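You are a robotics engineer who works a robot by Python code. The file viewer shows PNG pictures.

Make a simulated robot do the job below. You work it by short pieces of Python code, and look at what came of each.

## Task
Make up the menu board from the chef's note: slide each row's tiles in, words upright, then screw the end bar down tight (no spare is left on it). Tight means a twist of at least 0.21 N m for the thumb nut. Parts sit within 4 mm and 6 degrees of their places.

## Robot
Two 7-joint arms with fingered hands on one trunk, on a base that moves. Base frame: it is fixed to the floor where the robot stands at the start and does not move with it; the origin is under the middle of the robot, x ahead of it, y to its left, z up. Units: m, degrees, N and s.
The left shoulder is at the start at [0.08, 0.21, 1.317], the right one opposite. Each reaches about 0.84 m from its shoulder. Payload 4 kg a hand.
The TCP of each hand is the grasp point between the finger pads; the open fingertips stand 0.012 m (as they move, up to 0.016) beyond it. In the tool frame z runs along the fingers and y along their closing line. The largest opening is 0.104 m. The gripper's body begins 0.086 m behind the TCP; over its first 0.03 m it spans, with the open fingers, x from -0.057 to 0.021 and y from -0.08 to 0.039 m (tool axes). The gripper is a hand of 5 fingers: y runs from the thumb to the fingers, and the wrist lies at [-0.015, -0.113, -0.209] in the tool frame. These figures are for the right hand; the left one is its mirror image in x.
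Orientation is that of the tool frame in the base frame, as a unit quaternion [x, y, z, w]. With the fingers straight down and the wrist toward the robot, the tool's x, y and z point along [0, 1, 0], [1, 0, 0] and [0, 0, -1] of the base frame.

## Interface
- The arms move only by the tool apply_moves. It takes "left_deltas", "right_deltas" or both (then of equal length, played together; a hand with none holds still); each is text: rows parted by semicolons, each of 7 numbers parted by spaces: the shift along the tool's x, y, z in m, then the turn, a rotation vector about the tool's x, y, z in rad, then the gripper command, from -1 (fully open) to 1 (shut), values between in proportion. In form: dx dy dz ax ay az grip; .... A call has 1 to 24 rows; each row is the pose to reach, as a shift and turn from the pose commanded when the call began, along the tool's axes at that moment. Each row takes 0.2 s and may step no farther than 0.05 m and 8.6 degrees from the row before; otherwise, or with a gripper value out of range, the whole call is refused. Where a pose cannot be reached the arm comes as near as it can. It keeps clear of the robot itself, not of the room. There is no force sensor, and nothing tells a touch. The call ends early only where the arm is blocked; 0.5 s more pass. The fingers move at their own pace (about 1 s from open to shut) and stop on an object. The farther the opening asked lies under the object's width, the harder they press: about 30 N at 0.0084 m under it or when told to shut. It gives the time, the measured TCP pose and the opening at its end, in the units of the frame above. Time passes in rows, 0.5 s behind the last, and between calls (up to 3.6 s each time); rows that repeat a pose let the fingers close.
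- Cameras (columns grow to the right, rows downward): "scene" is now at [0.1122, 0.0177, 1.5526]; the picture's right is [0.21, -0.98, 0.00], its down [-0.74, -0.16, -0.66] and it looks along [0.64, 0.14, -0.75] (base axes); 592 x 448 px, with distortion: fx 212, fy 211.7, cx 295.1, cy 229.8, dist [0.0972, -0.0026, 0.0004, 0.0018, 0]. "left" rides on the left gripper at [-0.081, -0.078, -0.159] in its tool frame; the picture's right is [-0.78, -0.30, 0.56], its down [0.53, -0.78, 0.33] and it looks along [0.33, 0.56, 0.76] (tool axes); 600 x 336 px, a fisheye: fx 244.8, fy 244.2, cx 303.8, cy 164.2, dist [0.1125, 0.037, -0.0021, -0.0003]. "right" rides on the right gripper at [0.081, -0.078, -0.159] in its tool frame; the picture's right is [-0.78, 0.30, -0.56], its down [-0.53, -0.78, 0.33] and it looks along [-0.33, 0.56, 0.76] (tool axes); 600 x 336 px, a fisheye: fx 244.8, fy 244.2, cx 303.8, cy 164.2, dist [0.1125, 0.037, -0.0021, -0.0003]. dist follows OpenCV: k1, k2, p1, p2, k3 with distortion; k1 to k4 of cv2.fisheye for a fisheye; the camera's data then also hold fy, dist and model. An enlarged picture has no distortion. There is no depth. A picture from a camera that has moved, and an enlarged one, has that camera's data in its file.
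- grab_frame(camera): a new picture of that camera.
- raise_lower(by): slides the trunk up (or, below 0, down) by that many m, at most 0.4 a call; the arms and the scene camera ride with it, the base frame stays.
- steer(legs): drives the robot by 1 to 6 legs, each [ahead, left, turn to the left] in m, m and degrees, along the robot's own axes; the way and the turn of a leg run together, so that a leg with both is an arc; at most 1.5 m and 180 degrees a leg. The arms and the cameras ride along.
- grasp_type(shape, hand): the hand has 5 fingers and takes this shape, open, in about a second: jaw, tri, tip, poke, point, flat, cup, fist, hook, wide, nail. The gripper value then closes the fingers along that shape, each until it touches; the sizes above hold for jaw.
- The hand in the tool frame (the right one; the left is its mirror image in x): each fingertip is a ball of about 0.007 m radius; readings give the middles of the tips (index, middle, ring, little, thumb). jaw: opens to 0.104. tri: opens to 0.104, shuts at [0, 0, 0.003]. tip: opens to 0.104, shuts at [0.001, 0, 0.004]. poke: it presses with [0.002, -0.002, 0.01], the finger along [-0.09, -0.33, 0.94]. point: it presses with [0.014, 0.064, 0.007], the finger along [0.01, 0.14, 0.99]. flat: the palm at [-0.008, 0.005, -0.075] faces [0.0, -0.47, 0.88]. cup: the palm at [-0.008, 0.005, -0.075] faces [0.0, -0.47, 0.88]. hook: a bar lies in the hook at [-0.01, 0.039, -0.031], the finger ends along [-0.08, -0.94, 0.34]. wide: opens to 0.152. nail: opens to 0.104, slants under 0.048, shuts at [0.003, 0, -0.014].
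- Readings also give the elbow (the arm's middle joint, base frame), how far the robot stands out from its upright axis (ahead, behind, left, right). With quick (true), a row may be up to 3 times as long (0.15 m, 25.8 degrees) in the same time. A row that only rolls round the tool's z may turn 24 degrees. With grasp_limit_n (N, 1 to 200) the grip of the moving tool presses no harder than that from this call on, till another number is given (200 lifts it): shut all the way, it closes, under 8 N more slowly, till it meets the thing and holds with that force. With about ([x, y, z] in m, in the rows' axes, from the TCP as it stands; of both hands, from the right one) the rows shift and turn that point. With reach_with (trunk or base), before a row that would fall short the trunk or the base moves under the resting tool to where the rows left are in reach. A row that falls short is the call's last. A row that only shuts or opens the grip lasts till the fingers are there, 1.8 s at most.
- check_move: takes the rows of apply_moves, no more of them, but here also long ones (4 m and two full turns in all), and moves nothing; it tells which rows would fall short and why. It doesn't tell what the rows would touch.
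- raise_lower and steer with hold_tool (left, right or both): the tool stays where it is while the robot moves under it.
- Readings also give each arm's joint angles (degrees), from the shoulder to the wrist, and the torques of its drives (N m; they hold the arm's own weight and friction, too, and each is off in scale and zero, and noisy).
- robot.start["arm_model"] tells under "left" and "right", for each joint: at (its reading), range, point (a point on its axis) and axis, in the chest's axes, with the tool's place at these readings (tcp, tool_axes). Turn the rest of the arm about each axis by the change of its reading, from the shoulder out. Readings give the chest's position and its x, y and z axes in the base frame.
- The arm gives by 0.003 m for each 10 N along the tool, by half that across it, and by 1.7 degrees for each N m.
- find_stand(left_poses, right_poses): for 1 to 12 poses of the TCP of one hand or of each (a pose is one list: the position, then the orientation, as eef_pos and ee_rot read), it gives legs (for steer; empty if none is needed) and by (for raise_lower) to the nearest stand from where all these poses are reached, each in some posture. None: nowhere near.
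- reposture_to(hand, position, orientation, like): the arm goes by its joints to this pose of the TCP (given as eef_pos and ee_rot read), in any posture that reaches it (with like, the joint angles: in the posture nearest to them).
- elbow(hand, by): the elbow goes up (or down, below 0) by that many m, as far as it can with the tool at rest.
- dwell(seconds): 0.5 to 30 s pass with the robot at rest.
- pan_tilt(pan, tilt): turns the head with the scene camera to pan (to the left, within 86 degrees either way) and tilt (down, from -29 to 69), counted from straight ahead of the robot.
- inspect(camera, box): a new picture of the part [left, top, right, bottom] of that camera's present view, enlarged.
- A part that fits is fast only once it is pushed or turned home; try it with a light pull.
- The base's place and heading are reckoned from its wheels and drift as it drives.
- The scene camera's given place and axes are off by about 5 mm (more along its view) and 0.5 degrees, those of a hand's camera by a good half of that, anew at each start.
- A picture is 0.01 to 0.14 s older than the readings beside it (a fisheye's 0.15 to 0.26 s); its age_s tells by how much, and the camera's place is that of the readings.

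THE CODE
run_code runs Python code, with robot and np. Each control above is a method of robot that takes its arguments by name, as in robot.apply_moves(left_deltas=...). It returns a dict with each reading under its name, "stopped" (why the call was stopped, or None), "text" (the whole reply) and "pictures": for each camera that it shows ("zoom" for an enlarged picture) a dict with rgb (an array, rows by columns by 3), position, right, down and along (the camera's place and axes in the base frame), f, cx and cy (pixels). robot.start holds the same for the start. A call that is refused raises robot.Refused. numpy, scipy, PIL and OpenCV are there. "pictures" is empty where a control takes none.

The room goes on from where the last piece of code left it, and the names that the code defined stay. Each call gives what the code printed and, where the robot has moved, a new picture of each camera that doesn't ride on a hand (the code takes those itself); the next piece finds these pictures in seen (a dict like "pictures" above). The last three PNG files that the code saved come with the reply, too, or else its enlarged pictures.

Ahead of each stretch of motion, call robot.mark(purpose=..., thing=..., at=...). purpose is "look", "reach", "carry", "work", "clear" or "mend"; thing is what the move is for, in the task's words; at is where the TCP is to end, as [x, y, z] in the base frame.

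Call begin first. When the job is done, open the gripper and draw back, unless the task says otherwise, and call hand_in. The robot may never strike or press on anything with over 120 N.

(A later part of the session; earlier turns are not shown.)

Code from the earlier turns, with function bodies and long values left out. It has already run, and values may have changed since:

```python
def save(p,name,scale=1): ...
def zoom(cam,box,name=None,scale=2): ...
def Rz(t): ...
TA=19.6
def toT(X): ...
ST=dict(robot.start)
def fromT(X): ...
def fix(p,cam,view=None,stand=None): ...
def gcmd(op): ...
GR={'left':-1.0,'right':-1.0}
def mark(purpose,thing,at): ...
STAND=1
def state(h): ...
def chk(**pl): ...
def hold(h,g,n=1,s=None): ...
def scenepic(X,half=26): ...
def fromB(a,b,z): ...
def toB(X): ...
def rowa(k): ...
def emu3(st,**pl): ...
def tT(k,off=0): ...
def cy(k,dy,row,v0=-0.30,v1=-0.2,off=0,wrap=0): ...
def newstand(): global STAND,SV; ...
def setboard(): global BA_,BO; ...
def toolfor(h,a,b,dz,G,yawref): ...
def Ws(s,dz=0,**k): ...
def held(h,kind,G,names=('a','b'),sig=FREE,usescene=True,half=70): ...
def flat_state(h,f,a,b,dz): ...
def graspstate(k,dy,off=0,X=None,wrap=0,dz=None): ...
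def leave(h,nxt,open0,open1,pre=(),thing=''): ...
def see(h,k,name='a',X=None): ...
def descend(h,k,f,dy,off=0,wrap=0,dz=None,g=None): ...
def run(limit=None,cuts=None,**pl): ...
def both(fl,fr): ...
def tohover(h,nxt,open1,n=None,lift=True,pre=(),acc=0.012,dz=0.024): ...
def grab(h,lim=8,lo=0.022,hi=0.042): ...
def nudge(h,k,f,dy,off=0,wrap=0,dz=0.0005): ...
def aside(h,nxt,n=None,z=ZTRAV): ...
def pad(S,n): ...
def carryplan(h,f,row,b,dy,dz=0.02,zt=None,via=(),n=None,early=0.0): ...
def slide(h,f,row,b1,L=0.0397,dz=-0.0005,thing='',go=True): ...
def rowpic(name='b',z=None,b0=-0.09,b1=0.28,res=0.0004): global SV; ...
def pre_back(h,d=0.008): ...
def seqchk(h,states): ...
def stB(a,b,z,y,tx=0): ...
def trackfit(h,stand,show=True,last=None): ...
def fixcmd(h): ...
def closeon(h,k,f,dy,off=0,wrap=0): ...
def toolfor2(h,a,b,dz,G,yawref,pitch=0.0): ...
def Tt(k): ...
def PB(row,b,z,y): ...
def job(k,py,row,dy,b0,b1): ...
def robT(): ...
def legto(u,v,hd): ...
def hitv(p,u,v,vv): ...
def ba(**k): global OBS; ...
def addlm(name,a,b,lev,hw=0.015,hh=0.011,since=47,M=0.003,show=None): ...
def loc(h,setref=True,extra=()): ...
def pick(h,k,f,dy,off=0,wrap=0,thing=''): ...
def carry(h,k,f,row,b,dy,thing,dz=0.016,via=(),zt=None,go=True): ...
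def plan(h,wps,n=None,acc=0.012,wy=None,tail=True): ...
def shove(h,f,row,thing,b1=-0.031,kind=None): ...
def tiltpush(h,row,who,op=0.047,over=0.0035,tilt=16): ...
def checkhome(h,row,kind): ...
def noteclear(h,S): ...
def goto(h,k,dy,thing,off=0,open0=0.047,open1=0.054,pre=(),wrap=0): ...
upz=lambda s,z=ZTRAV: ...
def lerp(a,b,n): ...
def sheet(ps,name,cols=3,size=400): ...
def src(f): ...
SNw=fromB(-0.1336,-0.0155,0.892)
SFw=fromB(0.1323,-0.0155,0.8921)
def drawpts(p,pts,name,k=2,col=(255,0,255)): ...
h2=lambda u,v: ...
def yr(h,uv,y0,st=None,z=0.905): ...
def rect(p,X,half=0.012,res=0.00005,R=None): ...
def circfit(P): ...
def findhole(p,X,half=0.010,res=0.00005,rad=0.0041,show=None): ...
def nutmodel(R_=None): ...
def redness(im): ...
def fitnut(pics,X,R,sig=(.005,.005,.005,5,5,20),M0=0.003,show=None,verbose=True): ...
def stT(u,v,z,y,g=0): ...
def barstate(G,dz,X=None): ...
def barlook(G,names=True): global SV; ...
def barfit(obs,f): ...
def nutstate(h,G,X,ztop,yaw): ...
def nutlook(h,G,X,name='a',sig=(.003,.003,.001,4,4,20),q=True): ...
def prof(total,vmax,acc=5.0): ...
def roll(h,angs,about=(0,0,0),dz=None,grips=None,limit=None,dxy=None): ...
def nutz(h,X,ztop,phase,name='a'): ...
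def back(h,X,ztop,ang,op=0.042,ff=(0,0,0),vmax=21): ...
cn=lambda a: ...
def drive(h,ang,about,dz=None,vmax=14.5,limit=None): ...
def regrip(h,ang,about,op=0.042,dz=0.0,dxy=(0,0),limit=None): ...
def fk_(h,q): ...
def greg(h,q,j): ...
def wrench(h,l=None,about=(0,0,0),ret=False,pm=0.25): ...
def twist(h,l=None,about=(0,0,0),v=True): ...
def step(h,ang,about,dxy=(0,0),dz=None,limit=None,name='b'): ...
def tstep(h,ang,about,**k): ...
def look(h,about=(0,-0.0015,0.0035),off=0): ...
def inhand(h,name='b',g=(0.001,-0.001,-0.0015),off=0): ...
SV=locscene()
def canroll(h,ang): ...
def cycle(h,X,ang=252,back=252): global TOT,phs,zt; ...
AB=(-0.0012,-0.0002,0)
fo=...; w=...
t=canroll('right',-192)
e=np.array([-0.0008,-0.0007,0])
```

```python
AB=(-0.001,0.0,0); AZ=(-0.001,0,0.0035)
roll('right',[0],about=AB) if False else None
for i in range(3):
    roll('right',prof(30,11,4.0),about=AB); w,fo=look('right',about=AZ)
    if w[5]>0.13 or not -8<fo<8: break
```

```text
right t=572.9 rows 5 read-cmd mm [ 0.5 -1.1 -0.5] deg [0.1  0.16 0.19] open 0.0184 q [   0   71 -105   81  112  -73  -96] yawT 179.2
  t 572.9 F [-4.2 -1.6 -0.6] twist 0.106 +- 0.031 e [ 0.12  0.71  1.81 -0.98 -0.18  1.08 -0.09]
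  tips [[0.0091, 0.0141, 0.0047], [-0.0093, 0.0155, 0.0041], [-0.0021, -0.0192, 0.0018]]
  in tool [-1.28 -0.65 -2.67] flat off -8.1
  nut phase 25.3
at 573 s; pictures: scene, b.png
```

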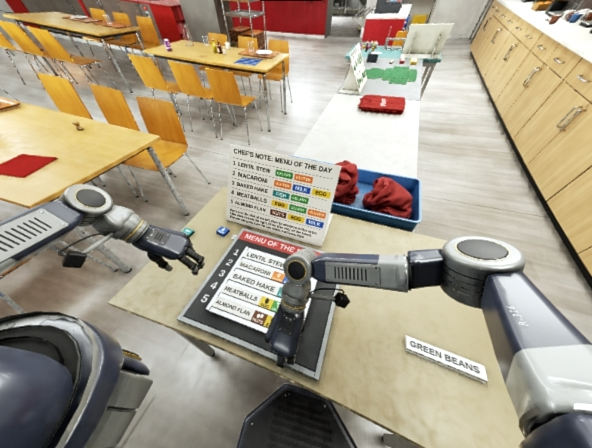

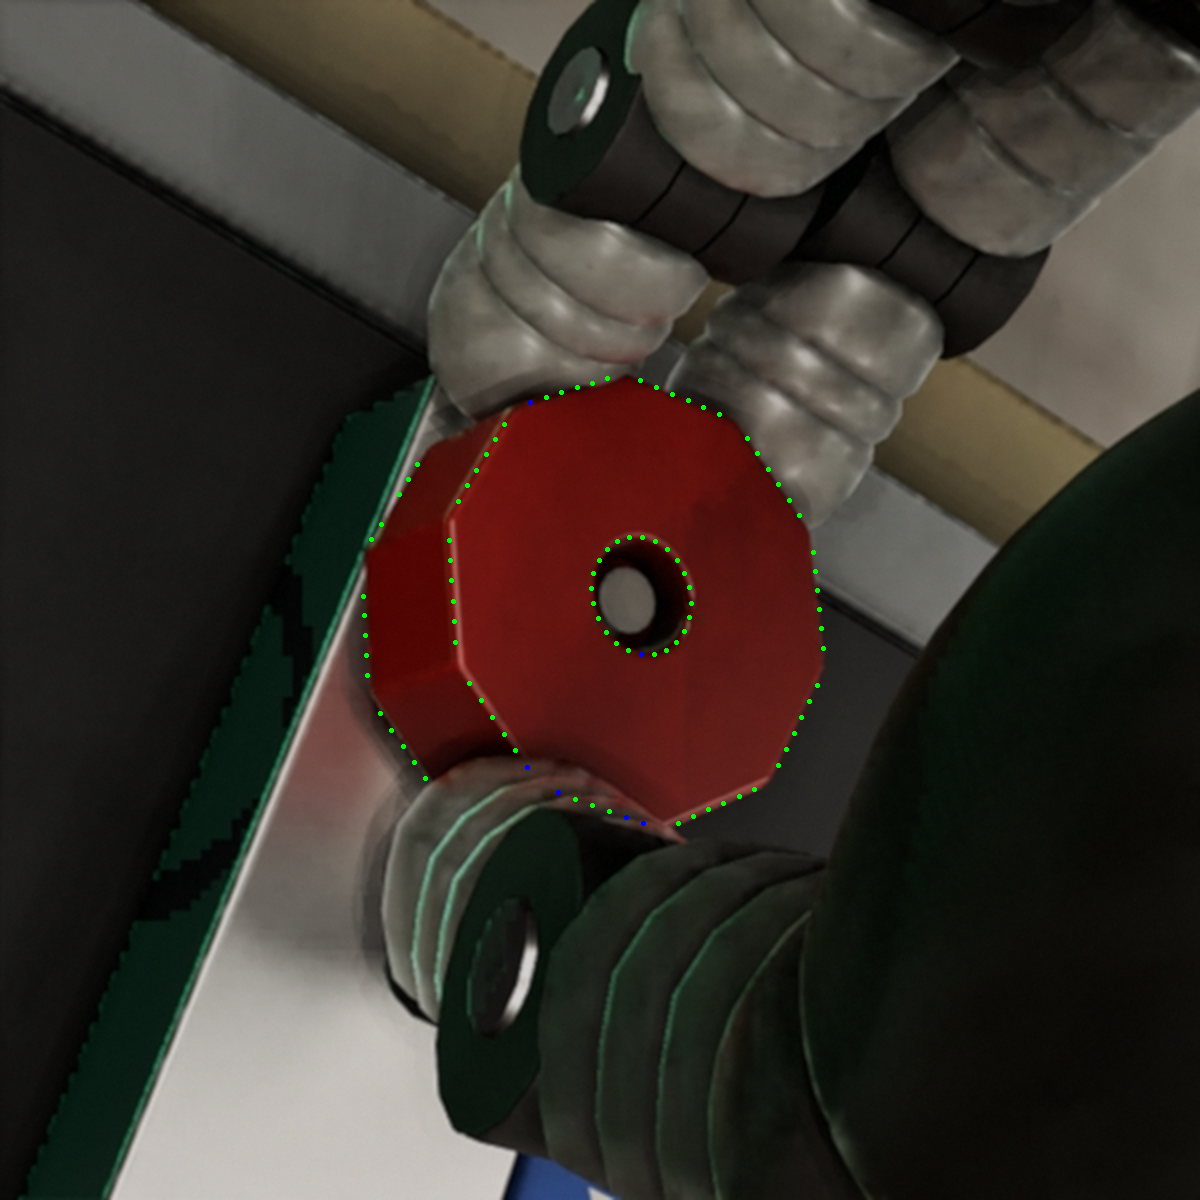

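```python
roll('right',[0,4,11,18,22.5,24],about=AB,limit=21); w,fo=look('right',about=(-0.0015,-0.0005,0.0035))
```

```text
right t=574.4 rows 6 read-cmd mm [-0.1 -1.2 -0.7] deg [0.44 0.4  0.19] open 0.0182 q [   9   71 -109   90  107  -58  -76] yawT 155.6
  t 574.4 F [-3.5 -0.8 -1.7] twist 0.237 +- 0.032 e [ 0.5   1.16  1.62 -0.75 -0.14  0.92  0.06]
  tips [[0.0085, 0.0132, 0.0045], [-0.0093, 0.0155, 0.0041], [-0.0035, -0.0194, 0.0019]]
  in tool [-1.02 -1.09 -3.  ] flat off -13.5
  nut phase 7.1
at 574 s; pictures: scene, b.png
```

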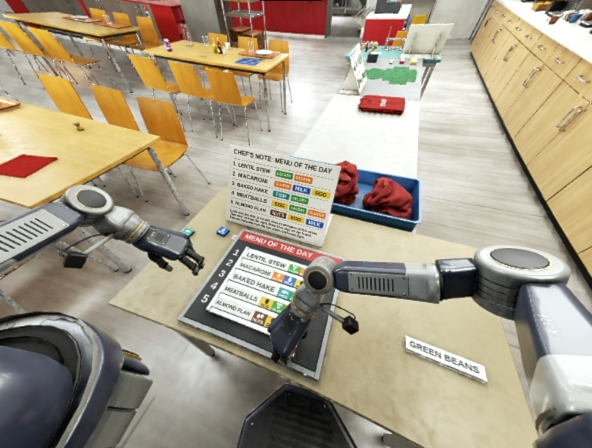

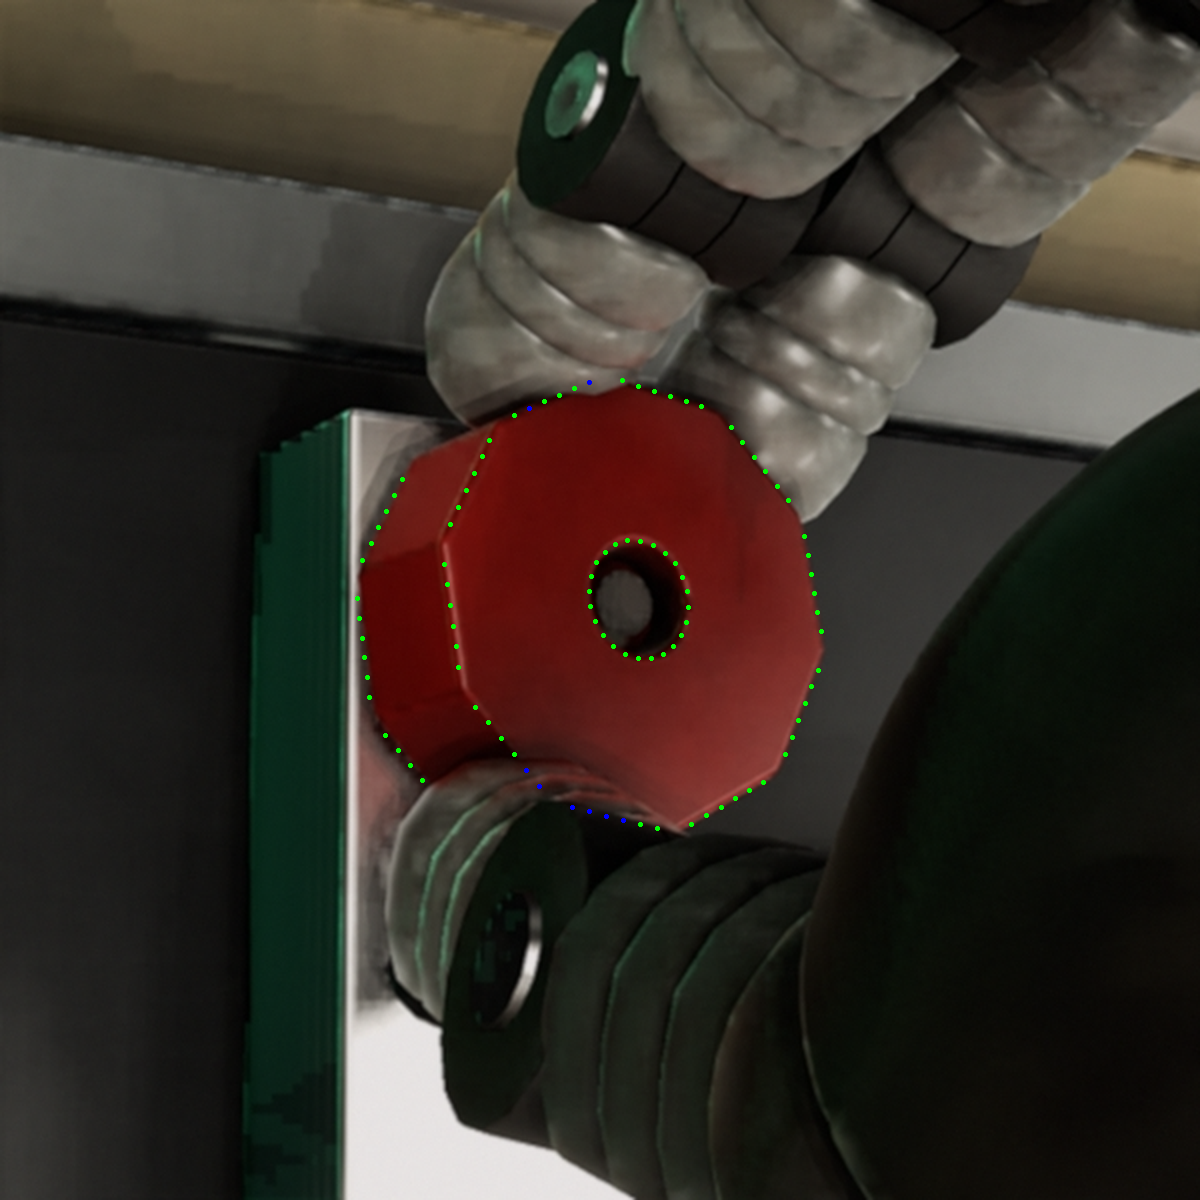

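```python
roll('right',[0,4,11,17.5,21.6,23],about=AB,limit=26); w,fo=look('right',about=(-0.0015,-0.0008,0.0035))
```

```text
right t=575.9 rows 6 read-cmd mm [ 0.1  0.3 -0.8] deg [ 0.39  0.09 -0.08] open 0.017 q [  15   73 -115   99   97  -42  -50] yawT 132.5
  t 575.9 F [-3.2  1.  -1.2] twist 0.353 +- 0.035 e [ 0.37  0.73  1.6  -1.12 -0.09  0.96  0.18]
  tips [[0.0099, 0.0119, 0.0019], [-0.0119, 0.0143, 0.003], [-0.0017, -0.0185, 0.0021]]
  in tool [-1.08 -0.22 -2.11] flat off 13.7
  nut phase 28.9
at 576 s; pictures: scene, b.png
```

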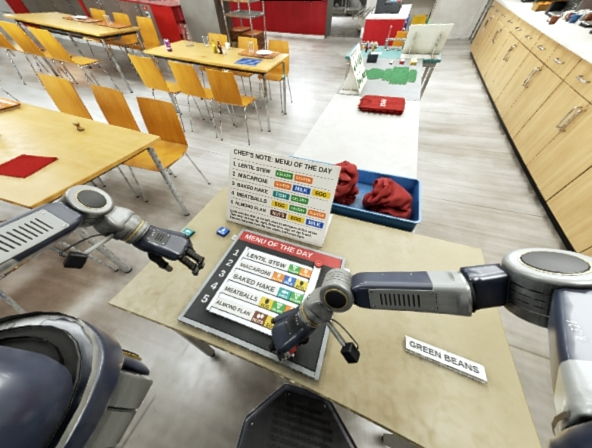

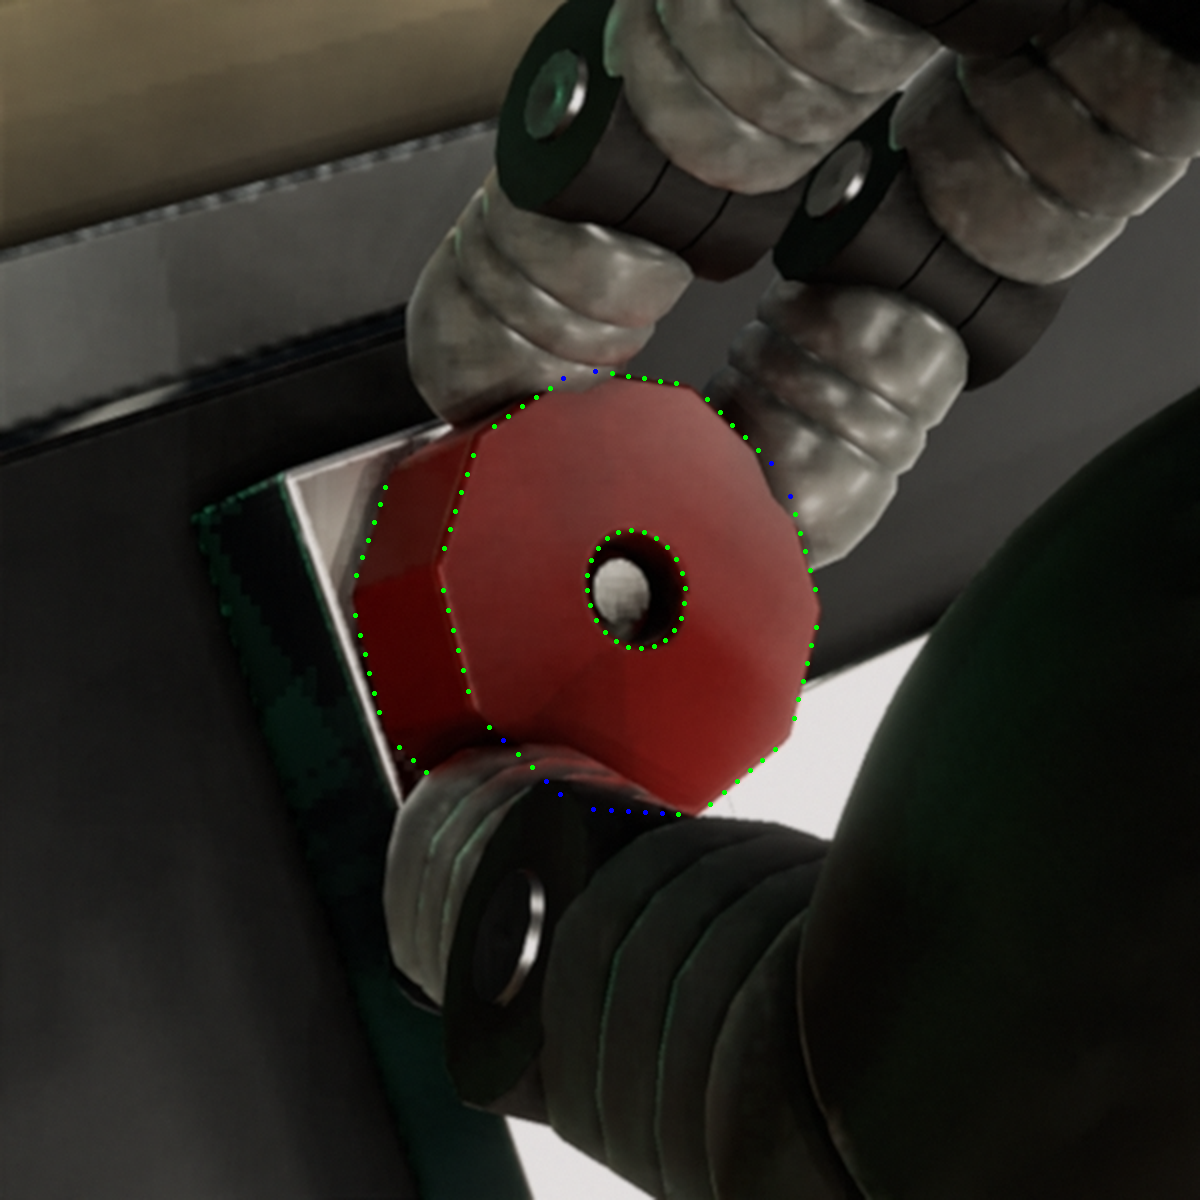

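```python
s=state('right'); g=GR['right']; GR['right']=gcmd(0.048)
restR=stT(0.70,-0.44,1.0,100); up=upz(s,0.935); up[4:6]=0
SR=np.vstack([hold('right',gcmd(0.048),2),plan('right',[Ws(up,r=0.02,v=0.015),Ws(restR,g=gcmd(0.07))],acc=0.008)]); GR['right']=g
t=chk(right=SR); print(len(SR),t); assert 'every' in t
mark('clear','thumb nut on the near stud',restR[:3]); run(right=SR)
ps_=rowpic('a',b0=-0.09,b1=0.30,res=0.00035)
for X,phs0,nm in ((SNw,28.9,'b'),(SFw,10.4,'c')):
    p=fix(scenepic(X,14),'scene',SV,STAND); fitnut([p],np.r_[X[:2],0.8943],Rz(np.radians(TA+phs0)),sig=(.0003,.0003,.002,.3,.3,20),show=nm)
```

```text
18 every row is in reach
right t=580.8 rows 18 read-cmd mm [ 1.1 -1.4  0. ] deg [-0.    0.03 -0.11] open 0.0683 q [  74   89 -105  113  118  -57  -67] chest z 1.2798
S205 31 matches
S205 0.10480143324059167 [-0.0005  0.0001 -0.0002 -0.0004 -0.0002  0.0011]
nut n 81 med mm 0.014 T [ 0.5766 -0.2016  0.8948] tilt [0.1 0. ] phase T 29.7
nut n 78 med mm 0.099 T [ 0.8425 -0.2029  0.8939] tilt [-0. -0.] phase T 10.6
at 581 s; pictures: scene, a.png, b.png, c.png
```

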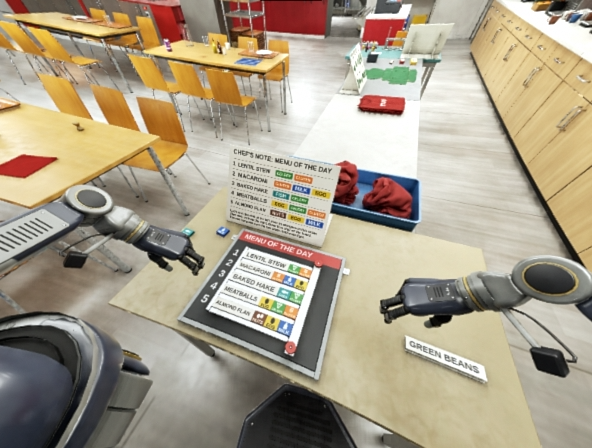

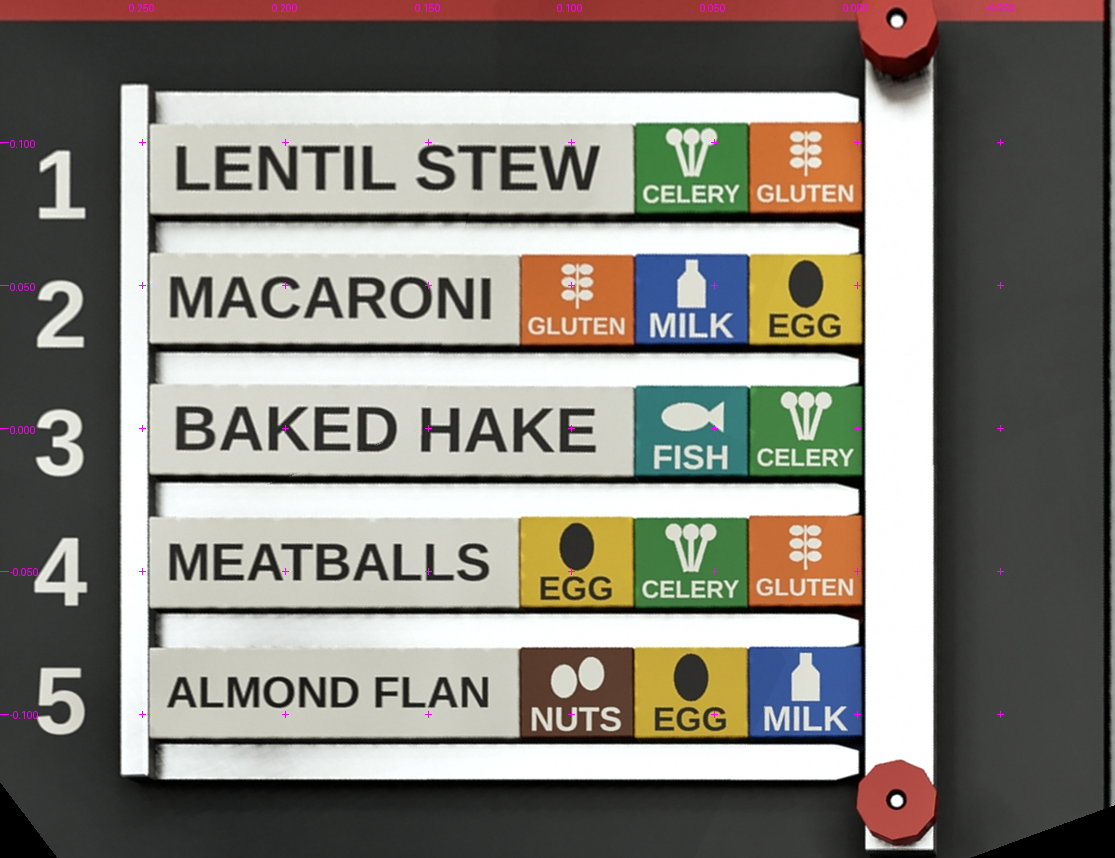

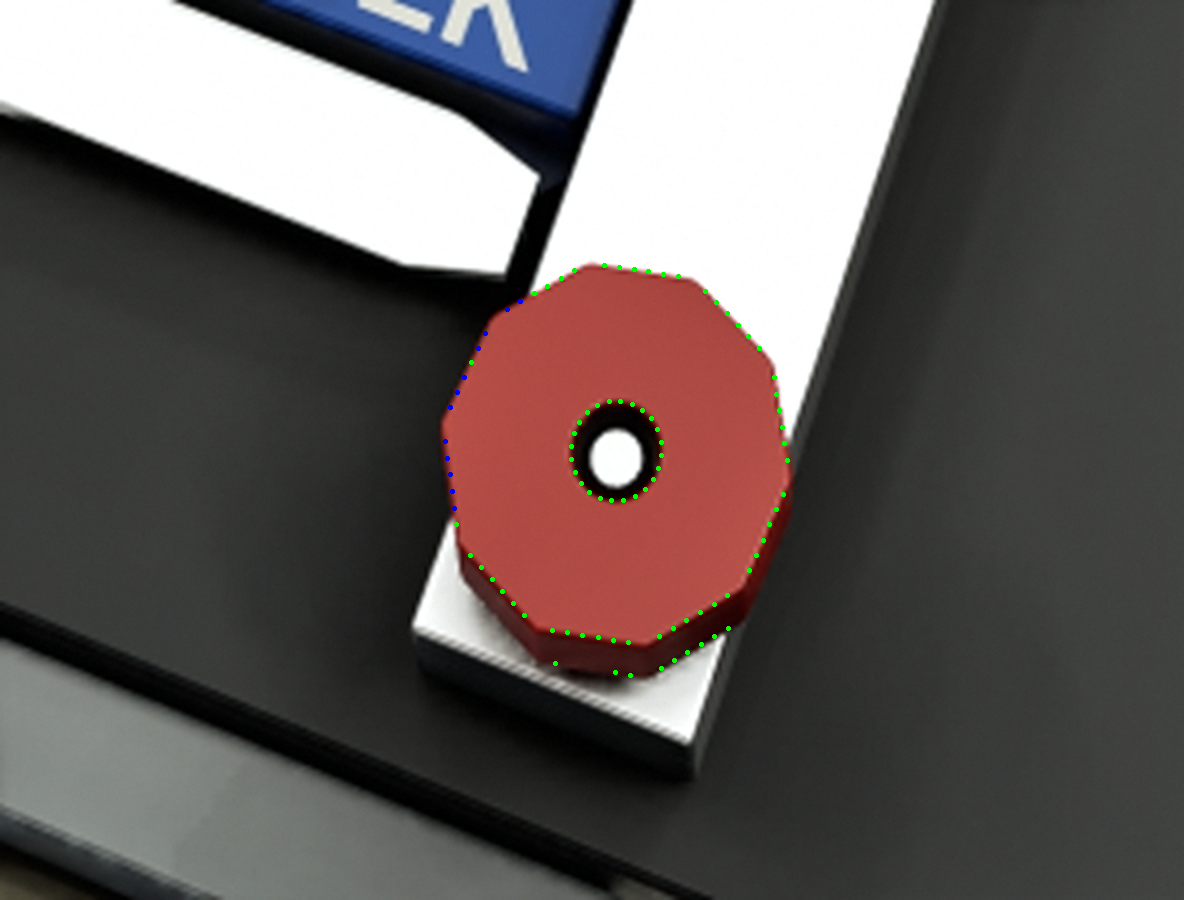

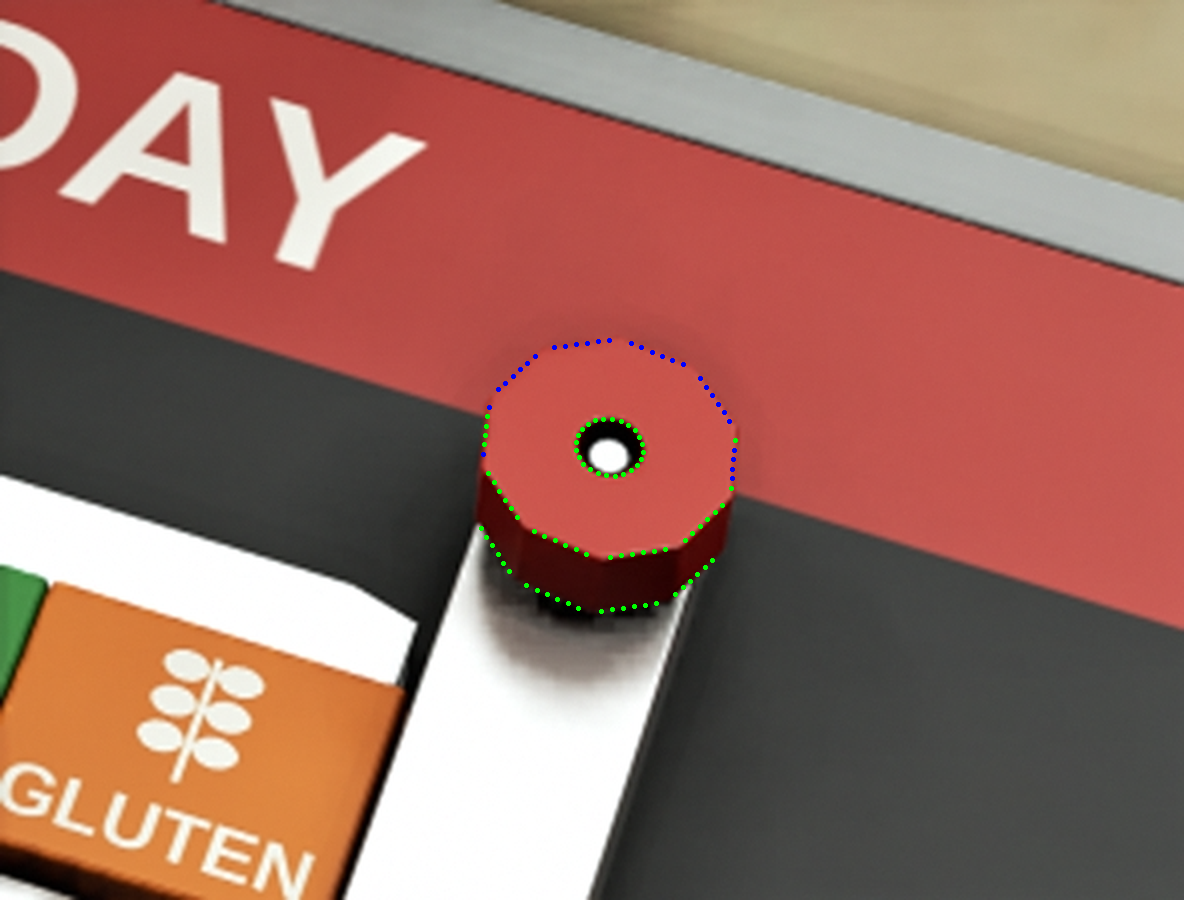

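```python
save(zoom('scene',[222,138,346,252]),'a.png',2)
pa=fix(zoom('scene',[165,205,245,255]),'scene',SV,STAND); pb=fix(zoom('scene',[395,320,500,395]),'scene',SV,STAND)
drawpts(pa,[fromT([0.827,0.332,0.8623]),fromT([0.881,0.207,0.8623])],'b',1); drawpts(pb,[fromT([0.706,-0.568,0.8623])],'c',1)
print(ST['left_opening'],ST['right_opening'],toT(state('left')[:3]),toT(state('right')[:3]))
```

```text
0.0586 0.0683 [0.6388 0.1387 0.9886] [ 0.7  -0.44  1.  ]
at 581 s; pictures: a.png, b.png, c.png
```

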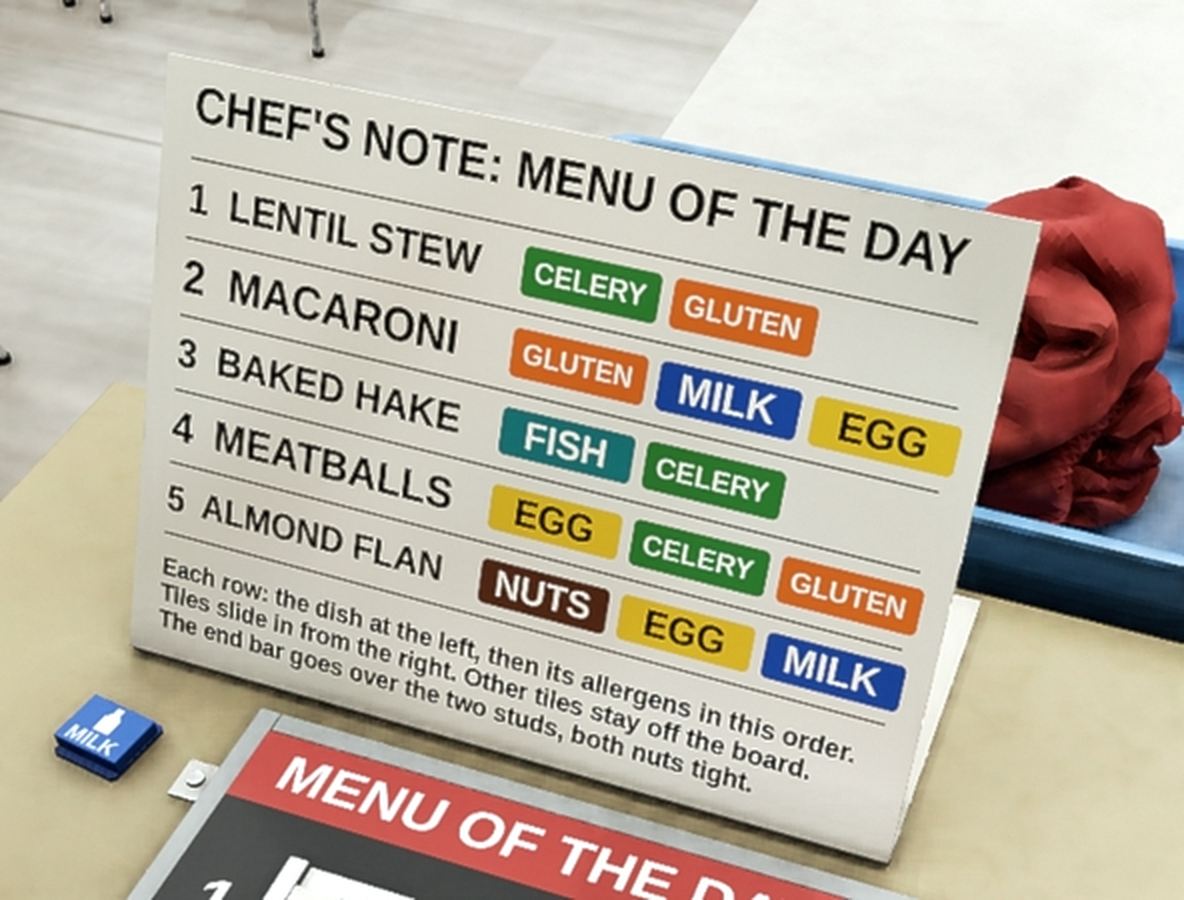

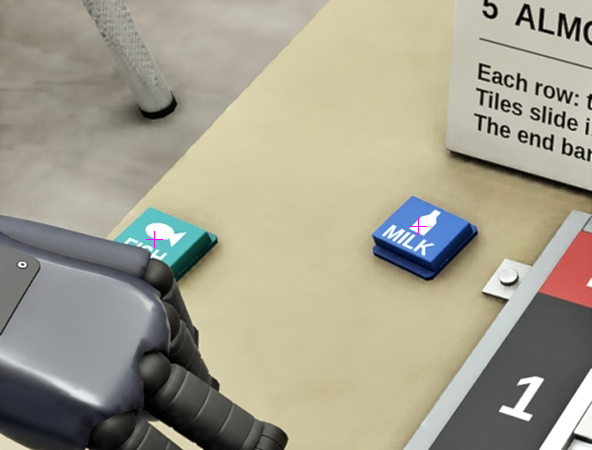

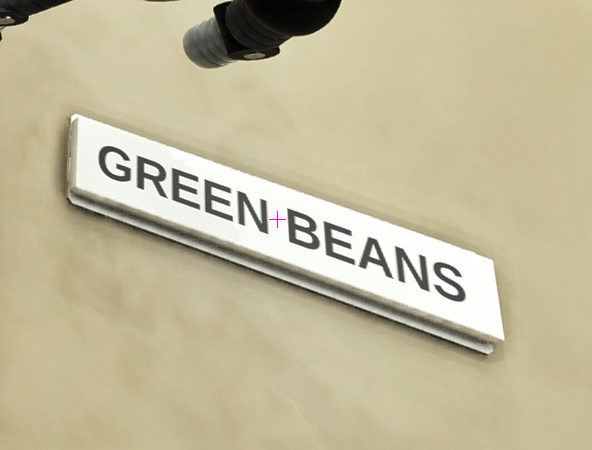

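Request:
hand_in()

```text
Handed in.
```

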